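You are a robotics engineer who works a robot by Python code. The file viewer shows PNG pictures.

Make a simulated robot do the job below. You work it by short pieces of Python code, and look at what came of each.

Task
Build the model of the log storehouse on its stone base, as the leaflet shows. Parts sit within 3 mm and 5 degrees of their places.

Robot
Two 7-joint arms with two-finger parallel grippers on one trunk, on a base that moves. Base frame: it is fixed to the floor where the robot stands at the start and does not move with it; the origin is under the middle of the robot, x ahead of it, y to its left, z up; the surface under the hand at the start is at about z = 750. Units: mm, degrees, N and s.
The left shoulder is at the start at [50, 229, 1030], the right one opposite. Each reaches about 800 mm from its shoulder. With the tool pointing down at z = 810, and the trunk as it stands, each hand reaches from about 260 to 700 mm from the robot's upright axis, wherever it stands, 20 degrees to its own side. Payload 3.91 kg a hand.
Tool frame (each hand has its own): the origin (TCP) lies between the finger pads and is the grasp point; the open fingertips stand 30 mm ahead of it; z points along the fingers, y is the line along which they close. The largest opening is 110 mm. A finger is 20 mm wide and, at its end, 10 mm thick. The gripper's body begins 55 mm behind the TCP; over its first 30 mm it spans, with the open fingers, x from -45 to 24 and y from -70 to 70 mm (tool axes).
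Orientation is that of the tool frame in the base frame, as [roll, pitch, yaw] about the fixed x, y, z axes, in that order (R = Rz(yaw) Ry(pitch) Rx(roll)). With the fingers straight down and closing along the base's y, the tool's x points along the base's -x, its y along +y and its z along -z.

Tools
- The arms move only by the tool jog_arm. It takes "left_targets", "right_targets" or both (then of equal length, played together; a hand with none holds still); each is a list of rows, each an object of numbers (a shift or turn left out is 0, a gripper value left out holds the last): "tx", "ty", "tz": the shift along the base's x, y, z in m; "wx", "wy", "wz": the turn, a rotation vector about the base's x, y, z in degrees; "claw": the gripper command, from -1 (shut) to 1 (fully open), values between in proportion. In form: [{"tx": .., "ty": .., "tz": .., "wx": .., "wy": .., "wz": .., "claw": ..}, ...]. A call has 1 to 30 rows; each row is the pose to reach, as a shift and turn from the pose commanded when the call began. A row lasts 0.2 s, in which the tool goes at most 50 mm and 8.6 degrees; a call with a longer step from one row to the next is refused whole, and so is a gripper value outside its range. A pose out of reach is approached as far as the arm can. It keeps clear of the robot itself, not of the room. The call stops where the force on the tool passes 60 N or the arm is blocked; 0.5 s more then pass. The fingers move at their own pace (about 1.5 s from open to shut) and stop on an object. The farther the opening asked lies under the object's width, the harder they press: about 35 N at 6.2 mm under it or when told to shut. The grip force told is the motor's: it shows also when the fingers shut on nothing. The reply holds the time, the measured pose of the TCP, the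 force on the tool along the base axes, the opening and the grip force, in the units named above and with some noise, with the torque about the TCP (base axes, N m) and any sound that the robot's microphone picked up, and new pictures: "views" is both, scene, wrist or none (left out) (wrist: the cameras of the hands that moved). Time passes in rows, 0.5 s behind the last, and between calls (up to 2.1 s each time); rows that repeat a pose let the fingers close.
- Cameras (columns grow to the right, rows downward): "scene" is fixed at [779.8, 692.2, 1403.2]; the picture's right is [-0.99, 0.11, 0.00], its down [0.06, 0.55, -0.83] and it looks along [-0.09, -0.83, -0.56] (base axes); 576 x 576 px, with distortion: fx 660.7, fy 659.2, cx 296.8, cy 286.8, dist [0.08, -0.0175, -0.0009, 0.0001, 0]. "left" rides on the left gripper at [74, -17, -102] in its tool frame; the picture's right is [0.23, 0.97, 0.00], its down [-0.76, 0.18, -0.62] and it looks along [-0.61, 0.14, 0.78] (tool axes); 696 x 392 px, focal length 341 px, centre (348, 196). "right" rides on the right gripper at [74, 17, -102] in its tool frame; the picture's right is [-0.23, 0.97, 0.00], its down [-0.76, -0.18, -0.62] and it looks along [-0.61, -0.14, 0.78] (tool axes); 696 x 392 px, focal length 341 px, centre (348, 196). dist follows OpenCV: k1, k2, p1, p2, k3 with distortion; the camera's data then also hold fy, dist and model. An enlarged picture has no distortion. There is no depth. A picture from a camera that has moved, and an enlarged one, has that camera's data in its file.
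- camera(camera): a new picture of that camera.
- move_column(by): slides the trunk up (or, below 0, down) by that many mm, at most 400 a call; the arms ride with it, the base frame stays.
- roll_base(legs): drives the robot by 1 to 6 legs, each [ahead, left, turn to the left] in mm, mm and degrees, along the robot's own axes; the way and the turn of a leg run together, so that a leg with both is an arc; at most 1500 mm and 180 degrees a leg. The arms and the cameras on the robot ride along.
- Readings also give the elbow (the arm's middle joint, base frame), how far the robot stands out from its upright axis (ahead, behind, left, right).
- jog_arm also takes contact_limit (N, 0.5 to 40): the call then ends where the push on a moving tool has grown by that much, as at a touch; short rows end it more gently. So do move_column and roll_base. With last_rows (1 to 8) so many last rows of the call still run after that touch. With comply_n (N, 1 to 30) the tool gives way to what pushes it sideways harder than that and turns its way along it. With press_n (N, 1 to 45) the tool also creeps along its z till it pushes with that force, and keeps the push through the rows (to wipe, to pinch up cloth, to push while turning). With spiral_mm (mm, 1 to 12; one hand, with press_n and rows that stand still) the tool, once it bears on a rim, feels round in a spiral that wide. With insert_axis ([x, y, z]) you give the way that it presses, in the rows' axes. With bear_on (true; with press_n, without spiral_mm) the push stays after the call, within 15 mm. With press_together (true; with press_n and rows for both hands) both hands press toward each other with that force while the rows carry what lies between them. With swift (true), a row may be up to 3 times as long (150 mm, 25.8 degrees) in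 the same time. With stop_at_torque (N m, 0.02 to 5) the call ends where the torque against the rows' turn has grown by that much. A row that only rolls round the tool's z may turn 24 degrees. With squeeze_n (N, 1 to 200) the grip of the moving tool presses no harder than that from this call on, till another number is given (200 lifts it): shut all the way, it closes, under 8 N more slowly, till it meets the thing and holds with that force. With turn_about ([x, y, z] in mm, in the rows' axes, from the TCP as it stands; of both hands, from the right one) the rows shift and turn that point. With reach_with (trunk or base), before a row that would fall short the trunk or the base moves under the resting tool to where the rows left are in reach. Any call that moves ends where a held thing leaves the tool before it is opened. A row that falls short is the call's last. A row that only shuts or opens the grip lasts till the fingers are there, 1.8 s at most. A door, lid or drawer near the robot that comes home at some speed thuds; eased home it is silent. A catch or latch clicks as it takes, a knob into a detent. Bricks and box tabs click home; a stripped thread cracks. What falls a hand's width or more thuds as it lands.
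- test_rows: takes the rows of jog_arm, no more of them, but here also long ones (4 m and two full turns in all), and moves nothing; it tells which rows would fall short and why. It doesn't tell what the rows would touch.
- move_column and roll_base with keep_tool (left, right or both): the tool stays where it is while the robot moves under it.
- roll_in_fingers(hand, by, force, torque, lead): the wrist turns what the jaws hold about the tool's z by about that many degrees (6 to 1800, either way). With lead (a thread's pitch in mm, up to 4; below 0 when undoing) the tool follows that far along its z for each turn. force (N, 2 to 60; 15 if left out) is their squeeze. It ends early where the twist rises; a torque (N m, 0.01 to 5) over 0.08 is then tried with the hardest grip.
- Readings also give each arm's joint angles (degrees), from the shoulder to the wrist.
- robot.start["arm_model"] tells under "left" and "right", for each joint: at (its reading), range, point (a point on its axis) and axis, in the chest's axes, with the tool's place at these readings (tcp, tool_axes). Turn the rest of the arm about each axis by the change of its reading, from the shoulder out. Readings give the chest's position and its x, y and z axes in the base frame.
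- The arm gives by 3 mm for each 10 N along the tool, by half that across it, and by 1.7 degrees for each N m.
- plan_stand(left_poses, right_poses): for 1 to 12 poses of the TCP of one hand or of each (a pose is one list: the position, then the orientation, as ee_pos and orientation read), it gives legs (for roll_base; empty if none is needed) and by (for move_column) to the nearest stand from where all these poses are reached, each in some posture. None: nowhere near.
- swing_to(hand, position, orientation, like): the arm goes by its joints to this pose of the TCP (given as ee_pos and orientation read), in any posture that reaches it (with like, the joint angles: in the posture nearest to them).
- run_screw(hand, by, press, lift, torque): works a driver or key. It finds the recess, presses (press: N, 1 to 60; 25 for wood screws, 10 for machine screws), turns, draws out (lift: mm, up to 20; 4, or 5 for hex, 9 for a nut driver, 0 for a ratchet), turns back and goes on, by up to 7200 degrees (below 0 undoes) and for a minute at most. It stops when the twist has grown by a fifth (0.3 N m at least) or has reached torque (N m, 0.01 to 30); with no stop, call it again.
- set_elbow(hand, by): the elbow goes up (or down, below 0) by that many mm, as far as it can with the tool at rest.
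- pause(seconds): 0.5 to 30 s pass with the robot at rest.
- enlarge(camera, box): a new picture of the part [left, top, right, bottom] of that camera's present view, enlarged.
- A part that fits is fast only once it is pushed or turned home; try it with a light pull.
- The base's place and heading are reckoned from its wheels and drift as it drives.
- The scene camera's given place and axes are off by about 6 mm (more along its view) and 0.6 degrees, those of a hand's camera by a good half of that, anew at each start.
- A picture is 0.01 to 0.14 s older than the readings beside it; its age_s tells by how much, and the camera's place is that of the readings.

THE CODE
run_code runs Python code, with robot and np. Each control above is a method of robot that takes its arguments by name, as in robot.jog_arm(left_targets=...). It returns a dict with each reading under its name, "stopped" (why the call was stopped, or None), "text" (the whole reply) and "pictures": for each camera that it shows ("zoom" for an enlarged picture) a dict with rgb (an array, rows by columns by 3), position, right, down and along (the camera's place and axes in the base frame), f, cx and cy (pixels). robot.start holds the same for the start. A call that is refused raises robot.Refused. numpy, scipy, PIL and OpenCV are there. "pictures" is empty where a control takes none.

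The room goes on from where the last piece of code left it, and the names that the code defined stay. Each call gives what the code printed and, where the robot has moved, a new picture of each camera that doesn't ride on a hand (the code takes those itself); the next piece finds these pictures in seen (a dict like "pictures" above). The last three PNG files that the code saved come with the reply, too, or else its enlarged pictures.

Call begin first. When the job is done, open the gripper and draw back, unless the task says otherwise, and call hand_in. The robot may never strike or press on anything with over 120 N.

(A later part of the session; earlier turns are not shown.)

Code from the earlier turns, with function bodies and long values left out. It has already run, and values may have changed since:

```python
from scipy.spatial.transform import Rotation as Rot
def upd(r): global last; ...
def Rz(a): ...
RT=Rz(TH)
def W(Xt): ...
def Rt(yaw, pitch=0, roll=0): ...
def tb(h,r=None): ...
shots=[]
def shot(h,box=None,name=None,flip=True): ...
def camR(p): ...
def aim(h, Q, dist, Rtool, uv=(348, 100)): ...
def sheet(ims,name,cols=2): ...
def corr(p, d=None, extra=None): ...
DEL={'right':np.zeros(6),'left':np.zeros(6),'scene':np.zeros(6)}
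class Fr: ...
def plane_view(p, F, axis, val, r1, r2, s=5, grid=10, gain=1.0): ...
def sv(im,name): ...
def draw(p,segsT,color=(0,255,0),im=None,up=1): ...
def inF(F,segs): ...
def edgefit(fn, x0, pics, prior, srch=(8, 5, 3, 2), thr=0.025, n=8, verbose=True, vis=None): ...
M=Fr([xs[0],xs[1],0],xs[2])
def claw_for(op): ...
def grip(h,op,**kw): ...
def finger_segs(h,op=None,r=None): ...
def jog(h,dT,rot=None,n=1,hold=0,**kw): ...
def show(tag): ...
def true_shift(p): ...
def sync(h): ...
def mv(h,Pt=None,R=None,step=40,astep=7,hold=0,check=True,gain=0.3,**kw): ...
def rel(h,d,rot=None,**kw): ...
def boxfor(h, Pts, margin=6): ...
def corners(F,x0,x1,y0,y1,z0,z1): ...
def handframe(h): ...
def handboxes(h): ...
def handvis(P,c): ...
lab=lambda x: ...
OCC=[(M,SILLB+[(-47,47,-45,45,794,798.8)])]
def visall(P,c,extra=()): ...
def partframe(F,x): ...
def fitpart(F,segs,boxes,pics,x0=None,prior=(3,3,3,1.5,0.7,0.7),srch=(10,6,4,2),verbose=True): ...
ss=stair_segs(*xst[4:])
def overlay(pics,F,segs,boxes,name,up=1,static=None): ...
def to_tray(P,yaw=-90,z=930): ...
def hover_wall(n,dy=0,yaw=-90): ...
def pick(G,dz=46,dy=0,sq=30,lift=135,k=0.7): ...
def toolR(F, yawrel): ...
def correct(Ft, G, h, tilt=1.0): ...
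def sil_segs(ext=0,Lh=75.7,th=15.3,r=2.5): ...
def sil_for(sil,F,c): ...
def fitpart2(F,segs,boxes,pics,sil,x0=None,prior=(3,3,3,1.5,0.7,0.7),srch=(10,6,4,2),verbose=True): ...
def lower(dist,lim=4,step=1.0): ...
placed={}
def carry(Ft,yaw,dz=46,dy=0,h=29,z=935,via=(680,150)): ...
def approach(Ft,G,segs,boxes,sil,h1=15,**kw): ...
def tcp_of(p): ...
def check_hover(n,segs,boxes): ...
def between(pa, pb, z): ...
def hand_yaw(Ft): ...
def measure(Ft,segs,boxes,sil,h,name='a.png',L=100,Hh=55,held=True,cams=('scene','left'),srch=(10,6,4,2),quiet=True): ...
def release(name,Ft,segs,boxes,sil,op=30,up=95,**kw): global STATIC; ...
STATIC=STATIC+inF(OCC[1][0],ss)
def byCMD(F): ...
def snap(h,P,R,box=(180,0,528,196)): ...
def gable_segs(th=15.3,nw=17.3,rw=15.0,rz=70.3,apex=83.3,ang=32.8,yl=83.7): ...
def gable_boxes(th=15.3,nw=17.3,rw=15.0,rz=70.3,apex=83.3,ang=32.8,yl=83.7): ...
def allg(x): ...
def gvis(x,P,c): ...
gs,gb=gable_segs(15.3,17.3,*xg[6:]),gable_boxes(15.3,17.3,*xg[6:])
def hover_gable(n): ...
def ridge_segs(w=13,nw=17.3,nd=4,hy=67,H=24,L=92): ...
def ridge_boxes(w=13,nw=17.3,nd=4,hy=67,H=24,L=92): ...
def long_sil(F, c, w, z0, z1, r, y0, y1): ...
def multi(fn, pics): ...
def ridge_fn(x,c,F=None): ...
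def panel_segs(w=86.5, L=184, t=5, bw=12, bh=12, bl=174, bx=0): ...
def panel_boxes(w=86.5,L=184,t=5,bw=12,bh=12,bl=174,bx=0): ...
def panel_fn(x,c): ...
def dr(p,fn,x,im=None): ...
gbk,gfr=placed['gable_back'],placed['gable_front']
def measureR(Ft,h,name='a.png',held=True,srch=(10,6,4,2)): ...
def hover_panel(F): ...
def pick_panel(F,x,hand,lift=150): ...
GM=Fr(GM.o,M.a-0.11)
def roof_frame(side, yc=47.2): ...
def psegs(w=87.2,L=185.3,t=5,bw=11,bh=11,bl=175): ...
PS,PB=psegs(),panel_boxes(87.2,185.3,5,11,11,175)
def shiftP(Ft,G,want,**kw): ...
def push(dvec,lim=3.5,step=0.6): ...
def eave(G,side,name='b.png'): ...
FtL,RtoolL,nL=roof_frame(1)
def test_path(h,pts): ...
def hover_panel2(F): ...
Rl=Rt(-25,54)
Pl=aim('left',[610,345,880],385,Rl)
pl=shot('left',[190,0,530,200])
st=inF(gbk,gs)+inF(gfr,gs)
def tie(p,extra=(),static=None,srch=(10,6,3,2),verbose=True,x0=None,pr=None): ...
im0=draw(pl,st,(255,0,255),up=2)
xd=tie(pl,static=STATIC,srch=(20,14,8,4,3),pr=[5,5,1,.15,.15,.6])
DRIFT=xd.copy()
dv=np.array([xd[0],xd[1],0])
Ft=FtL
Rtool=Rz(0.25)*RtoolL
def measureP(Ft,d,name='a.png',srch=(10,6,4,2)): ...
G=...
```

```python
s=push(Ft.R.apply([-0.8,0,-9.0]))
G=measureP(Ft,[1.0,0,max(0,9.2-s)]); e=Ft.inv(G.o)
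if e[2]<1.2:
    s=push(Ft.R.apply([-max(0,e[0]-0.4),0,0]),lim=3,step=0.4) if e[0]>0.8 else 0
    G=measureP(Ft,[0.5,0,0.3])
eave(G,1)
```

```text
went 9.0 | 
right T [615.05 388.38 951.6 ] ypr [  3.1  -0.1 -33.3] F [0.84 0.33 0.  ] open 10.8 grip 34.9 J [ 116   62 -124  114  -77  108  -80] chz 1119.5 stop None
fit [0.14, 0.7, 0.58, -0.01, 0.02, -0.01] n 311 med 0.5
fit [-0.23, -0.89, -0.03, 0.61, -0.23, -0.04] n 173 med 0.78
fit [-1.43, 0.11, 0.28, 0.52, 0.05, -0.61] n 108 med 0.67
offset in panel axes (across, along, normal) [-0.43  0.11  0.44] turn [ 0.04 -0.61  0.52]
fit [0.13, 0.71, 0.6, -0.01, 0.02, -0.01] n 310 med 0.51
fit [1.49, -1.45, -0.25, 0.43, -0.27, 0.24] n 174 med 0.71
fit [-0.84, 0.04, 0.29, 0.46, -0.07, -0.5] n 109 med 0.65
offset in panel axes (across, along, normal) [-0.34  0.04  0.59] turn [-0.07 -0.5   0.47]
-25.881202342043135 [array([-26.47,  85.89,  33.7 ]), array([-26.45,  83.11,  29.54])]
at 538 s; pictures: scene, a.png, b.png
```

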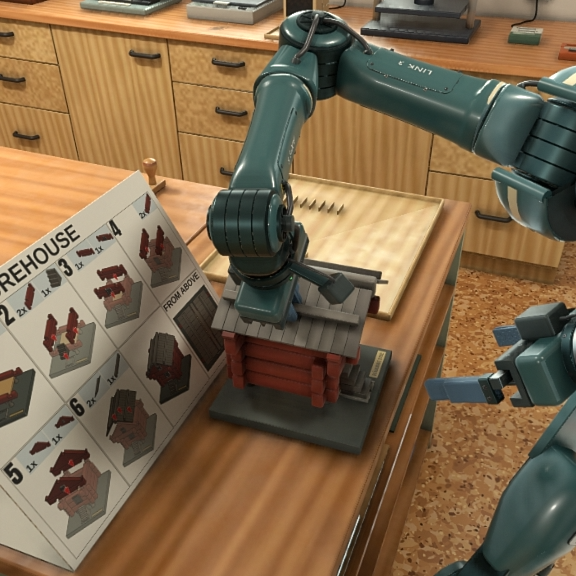

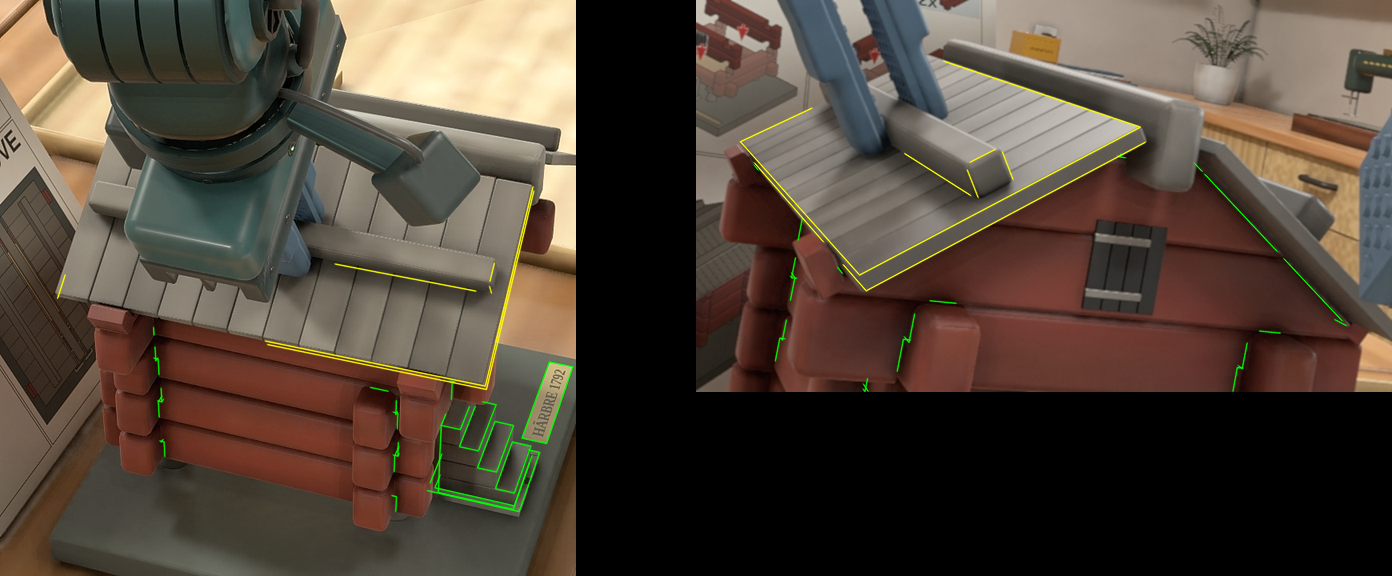

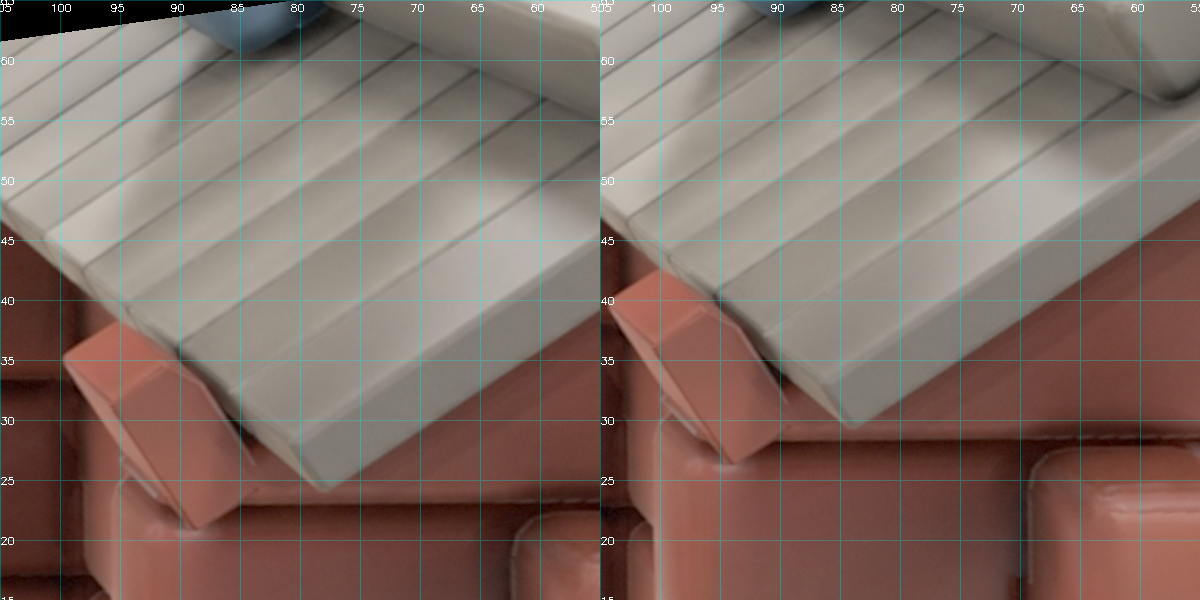

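```python
s=push(Ft.R.apply([0,0,-0.7]),lim=3,step=0.35)
grip('right',24); upd(robot.pause(seconds=0.8)); tb('right')
r=rel('right',Ft.R.apply([0,0,25]),step=4,contact_limit=4); tb('right')
rel('right',Ft.R.apply([0,0,30]))
mv('right',[620,380,1050],Rt(M.a),step=25,astep=5); tb('right')
grip('right',110)
mv('right',[620,150,1050],Rt(M.a)); tb('right')
G=measureP(Ft,[0,0,0]); eave(G,1); placed['roof_L']=G
```

```text
went 0.7 | 
right T [616.49 388.23 949.5 ] ypr [  3.1  -0.2 -33.2] F [-1.25 -0.21  2.9 ] open 10.8 grip 35.1 J [ 116   62 -124  114  -77  108  -81] chz 1119.6 stop None
right T [615.2  387.89 948.9 ] ypr [  3.1  -0.2 -33.3] F [-0.04 -0.36 -0.1 ] open 23.9 grip 0.0 J [ 116   62 -124  114  -78  108  -80] chz 1119.5 stop None
right T [615.38 400.2  970.7 ] ypr [  3.1  -0.1 -33.2] F [-0.32  0.4   0.1 ] open 23.9 grip 0.1 J [ 120   59 -124  112  -74  110  -81] chz 1118.4 stop None
right T [ 620.62  379.11 1050.1 ] ypr [ 3.3 -0.   0. ] F [ 0.55 -0.84 -0.7 ] open 23.9 grip 0.1 J [ 133   84 -110  123  -74  106  -88] chz 1118.4 stop None
right T [ 620.93  151.03 1049.5 ] ypr [ 3.3 -0.   0. ] F [0.13 0.18 0.  ] open 109.6 grip 0.2 J [  84  133  -62  128  -72  106 -131] chz 1119.3 stop None
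fit [0.05, 0.85, 0.83, 0.02, -0.01, -0.02] n 342 med 0.5
fit [-1.48, -0.75, -0.08, 0.39, -0.28, 0.08] n 170 med 0.95
fit [-0.63, 0.53, 0.38, 0.33, -0.2, -0.41] n 178 med 0.8
offset in panel axes (across, along, normal) [-0.63  0.53  0.38] turn [-0.2  -0.41  0.33]
-25.395723706245185 [array([-25.88,  86.35,  33.48]), array([-25.88,  83.58,  29.32])]
at 548 s; pictures: scene, a.png, b.png
```

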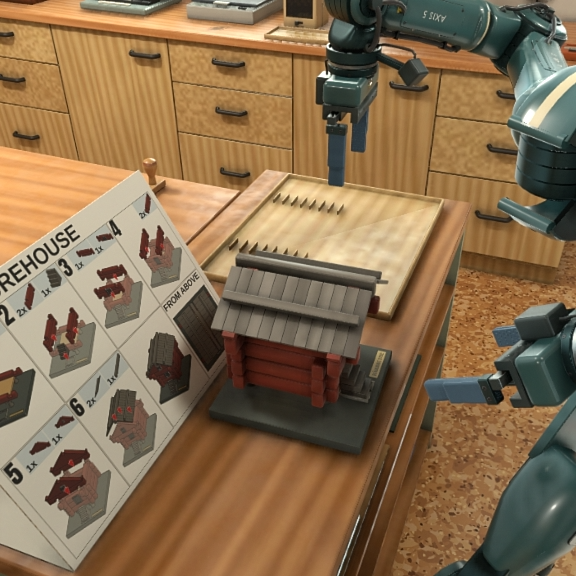

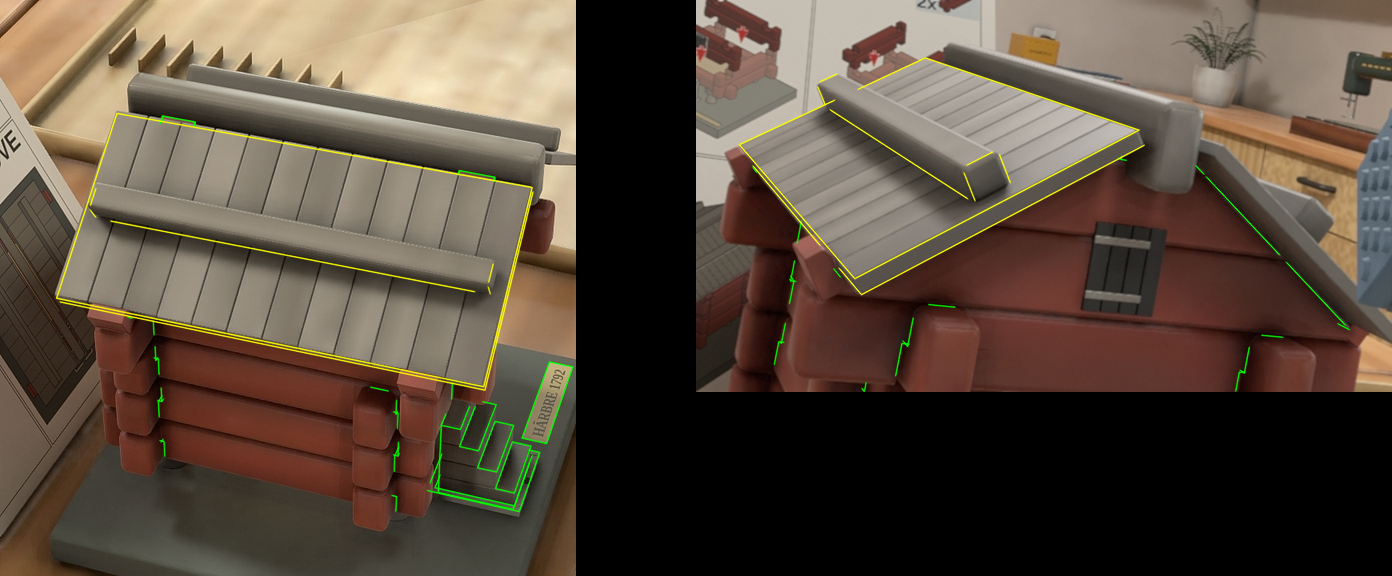

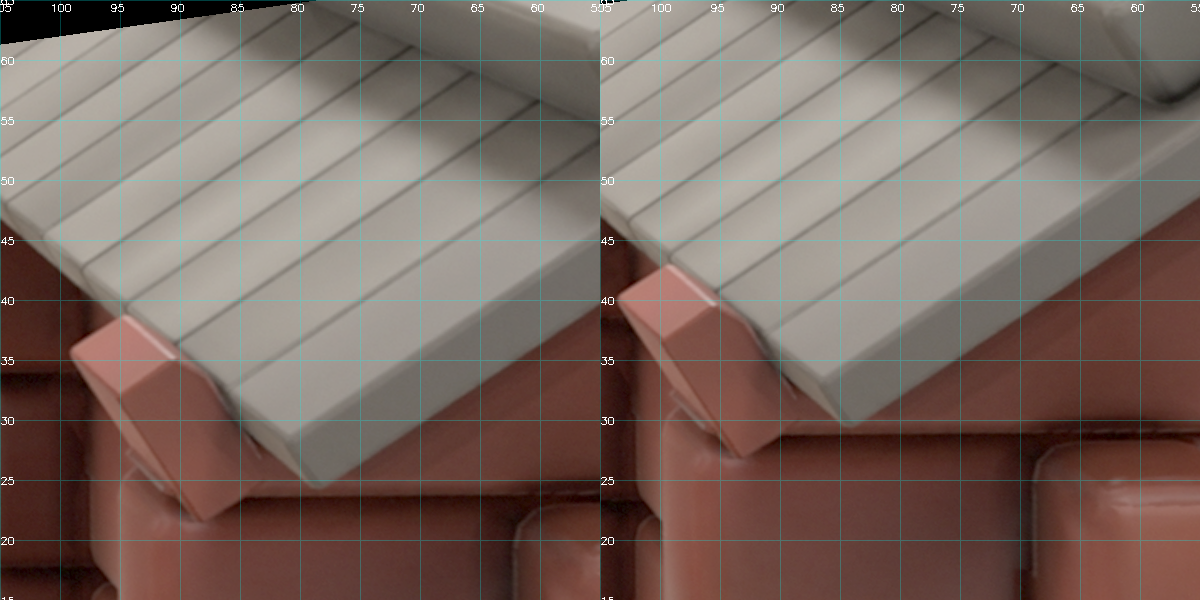

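```python
fi=[]
for Q_,dist,R in [([622,322,930],270,Rt(3,-10)),([622,322,870],330,Rt(60,25))]:
    P=aim('right',Q_,dist,R); print(P)
    try:
        if fi: mv('right',[600,170,1060],Rt(20,5))
        else: mv('right',[620,300,1070],Rt(3))
        fi.append(snap('right',P,R,box=(150,0,550,225)))
    except RuntimeError as e: print(e)
sheet([shots[i]['rgb'][::-1,::-1] for i in fi],'a.png')
z=shot('scene',[195,235,405,465],'b.png')
sv(plane_view([fi[0]-1,fi[0]],Fr(M.o+dv,M.a),'z',925,(-125,105),(-115,115),s=4,gain=1.3),'c.png')
```

```text
[ 619.93  328.5  1080.18]
283 right T [ 619.99  329.71 1080.5 ] ypr [  3.1 -10.   -0.2] F [ 0.64 -0.79 -0.1 ] open 109.6 grip 0.0 J [  27  105   -6  118  -58  104 -101] chz 1118.4 stop None
[ 546.01  214.03 1032.54]
right hand would fall short: row 5, 6, 7 (row 5: joint 4 at its end (1 is at the shoulder); short by 11.0 mm and 6.0 degrees; the last pose is in reach with the trunk moved by -100.0 mm; with reach_with the robot looks for a place from which the rows are in reach)
at 553 s; pictures: scene, a.png, b.png, c.png
```

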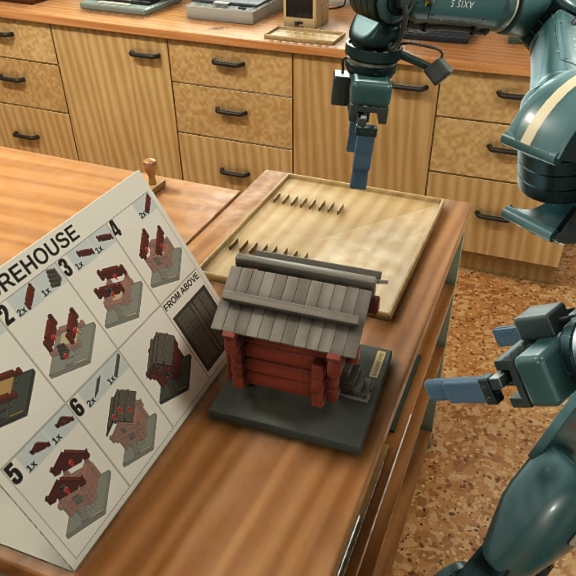

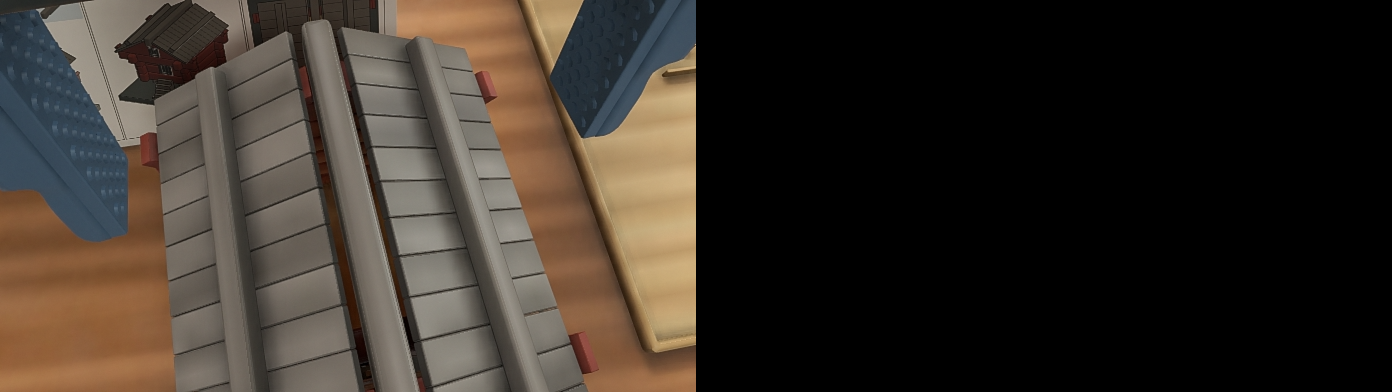

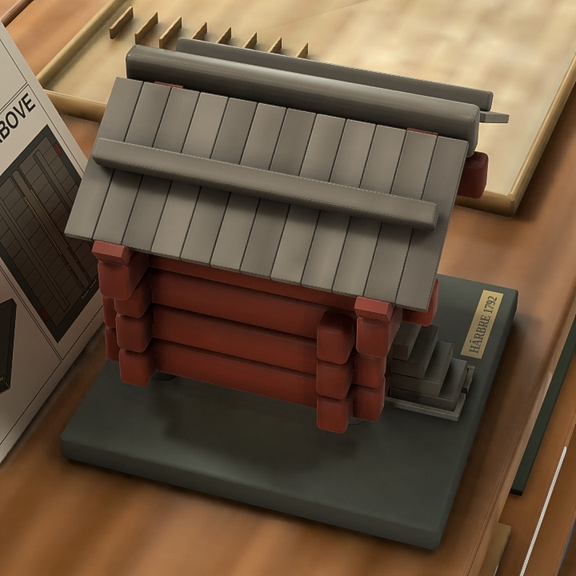

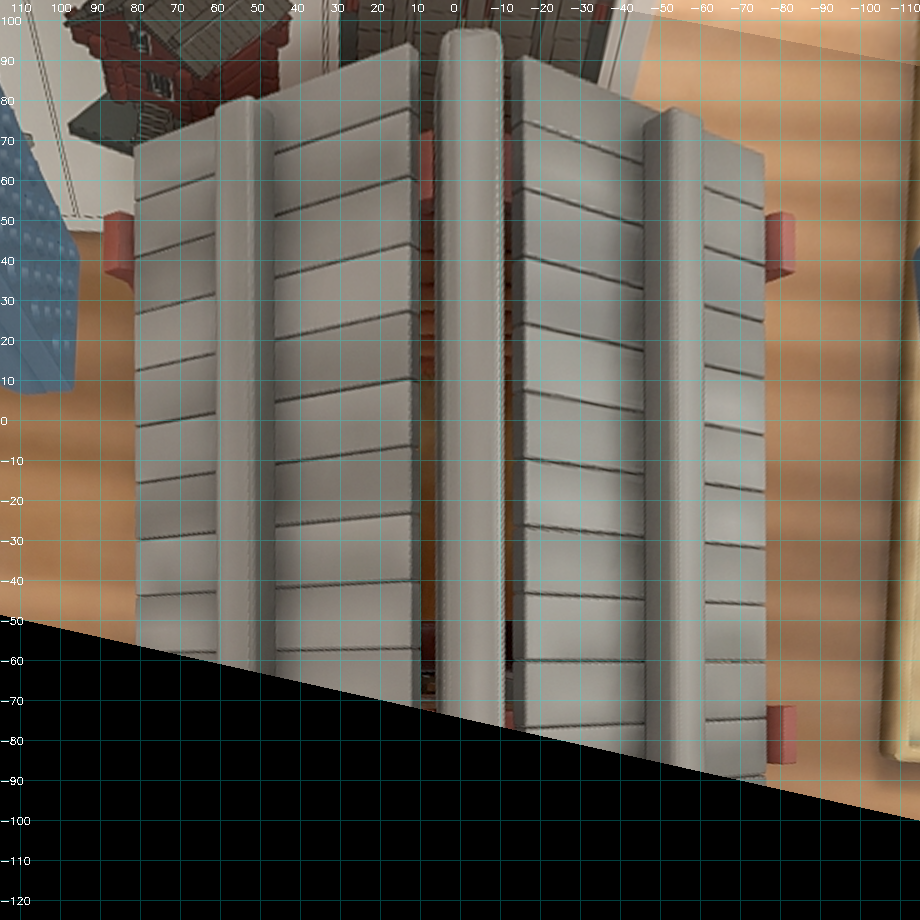

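```python
try: mv('right',[590,60,1060],Rt(0))
except RuntimeError as e: print(e)
upd(robot.pause(seconds=5)); tb('right'); tb('left')
G=measureP(FtL,[0,0,0],'a.png')
for k,v in placed.items(): print(k,M.inv(v.o))
z=shot('left',[190,0,530,200],'b.png')
```

```text
right T [ 591.07   60.78 1060.8 ] ypr [-0.1  0.1 -0.1] F [ 0.58 -0.03 -0.6 ] open 109.6 grip 0.1 J [  91  147  -61  123  -74  114 -146] chz 1113.5 stop None
left T [376.91 435.89 969.2 ] ypr [-24.7  53.9  -0. ] F [ 0.46 -0.66  0.5 ] open 110.2 grip 0.0 J [  98   10 -103  137   34  -48   75] chz 1113.5 stop None
fit [0.08, 0.84, 0.82, 0.02, -0.01, -0.02] n 342 med 0.5
fit [1.37, -1.6, -0.55, 0.36, -0.16, 0.35] n 173 med 0.68
fit [-0.34, 0.54, 0.46, 0.34, -0.11, -0.41] n 178 med 0.79
offset in panel axes (across, along, normal) [-0.34  0.54  0.46] turn [-0.11 -0.41  0.34]
side_R1 [ -0.33 -55.01 792.82]
side_L1 [ -0.14  55.32 792.63]
back1 [ 55.04  -0.19 816.96]
front1 [-54.83   0.38 816.57]
side_R2 [  0.19 -54.72 841.46]
side_L2 [  0.57  54.98 840.81]
gable_back [ 54.81   0.24 864.81]
gable_front [-79.27   0.73 864.86]
ridge [-11.14   0.4  930.36]
roof_R [-13.3  -48.94 922.42]
roof_L [-11.61  51.16 921.87]
at 559 s; pictures: scene, a.png, b.png
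```

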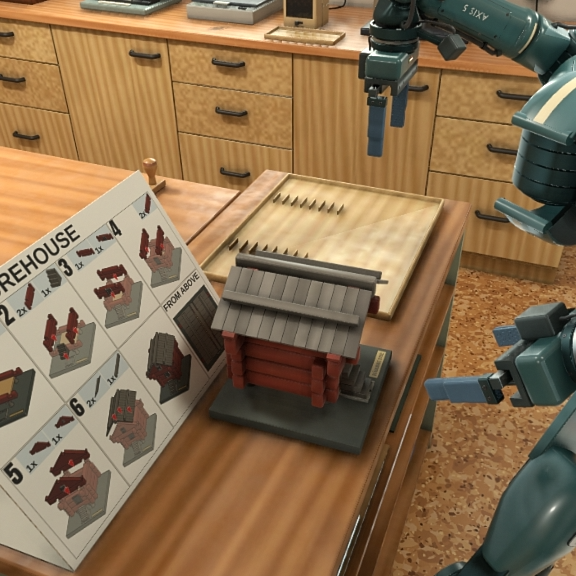

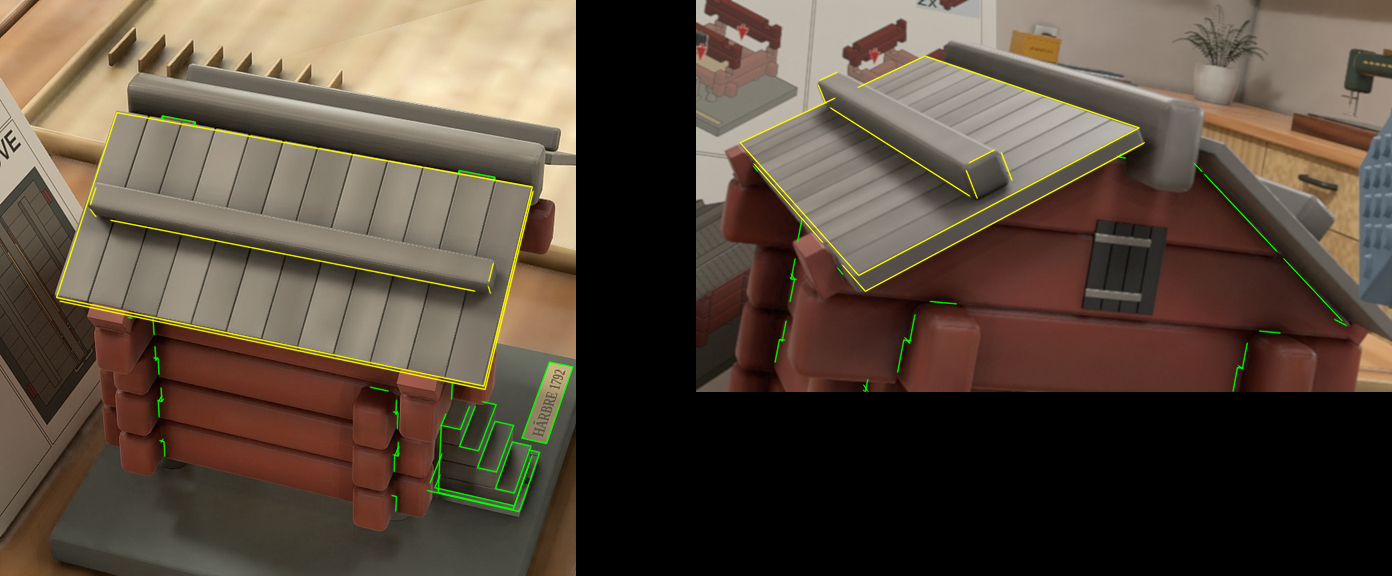

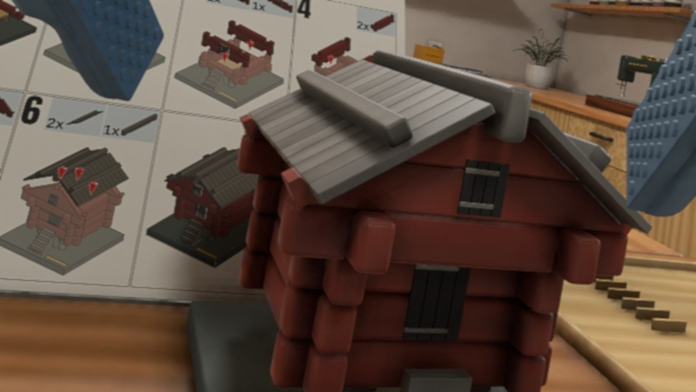

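Request:
hand_in()

```text
Handed in.
```

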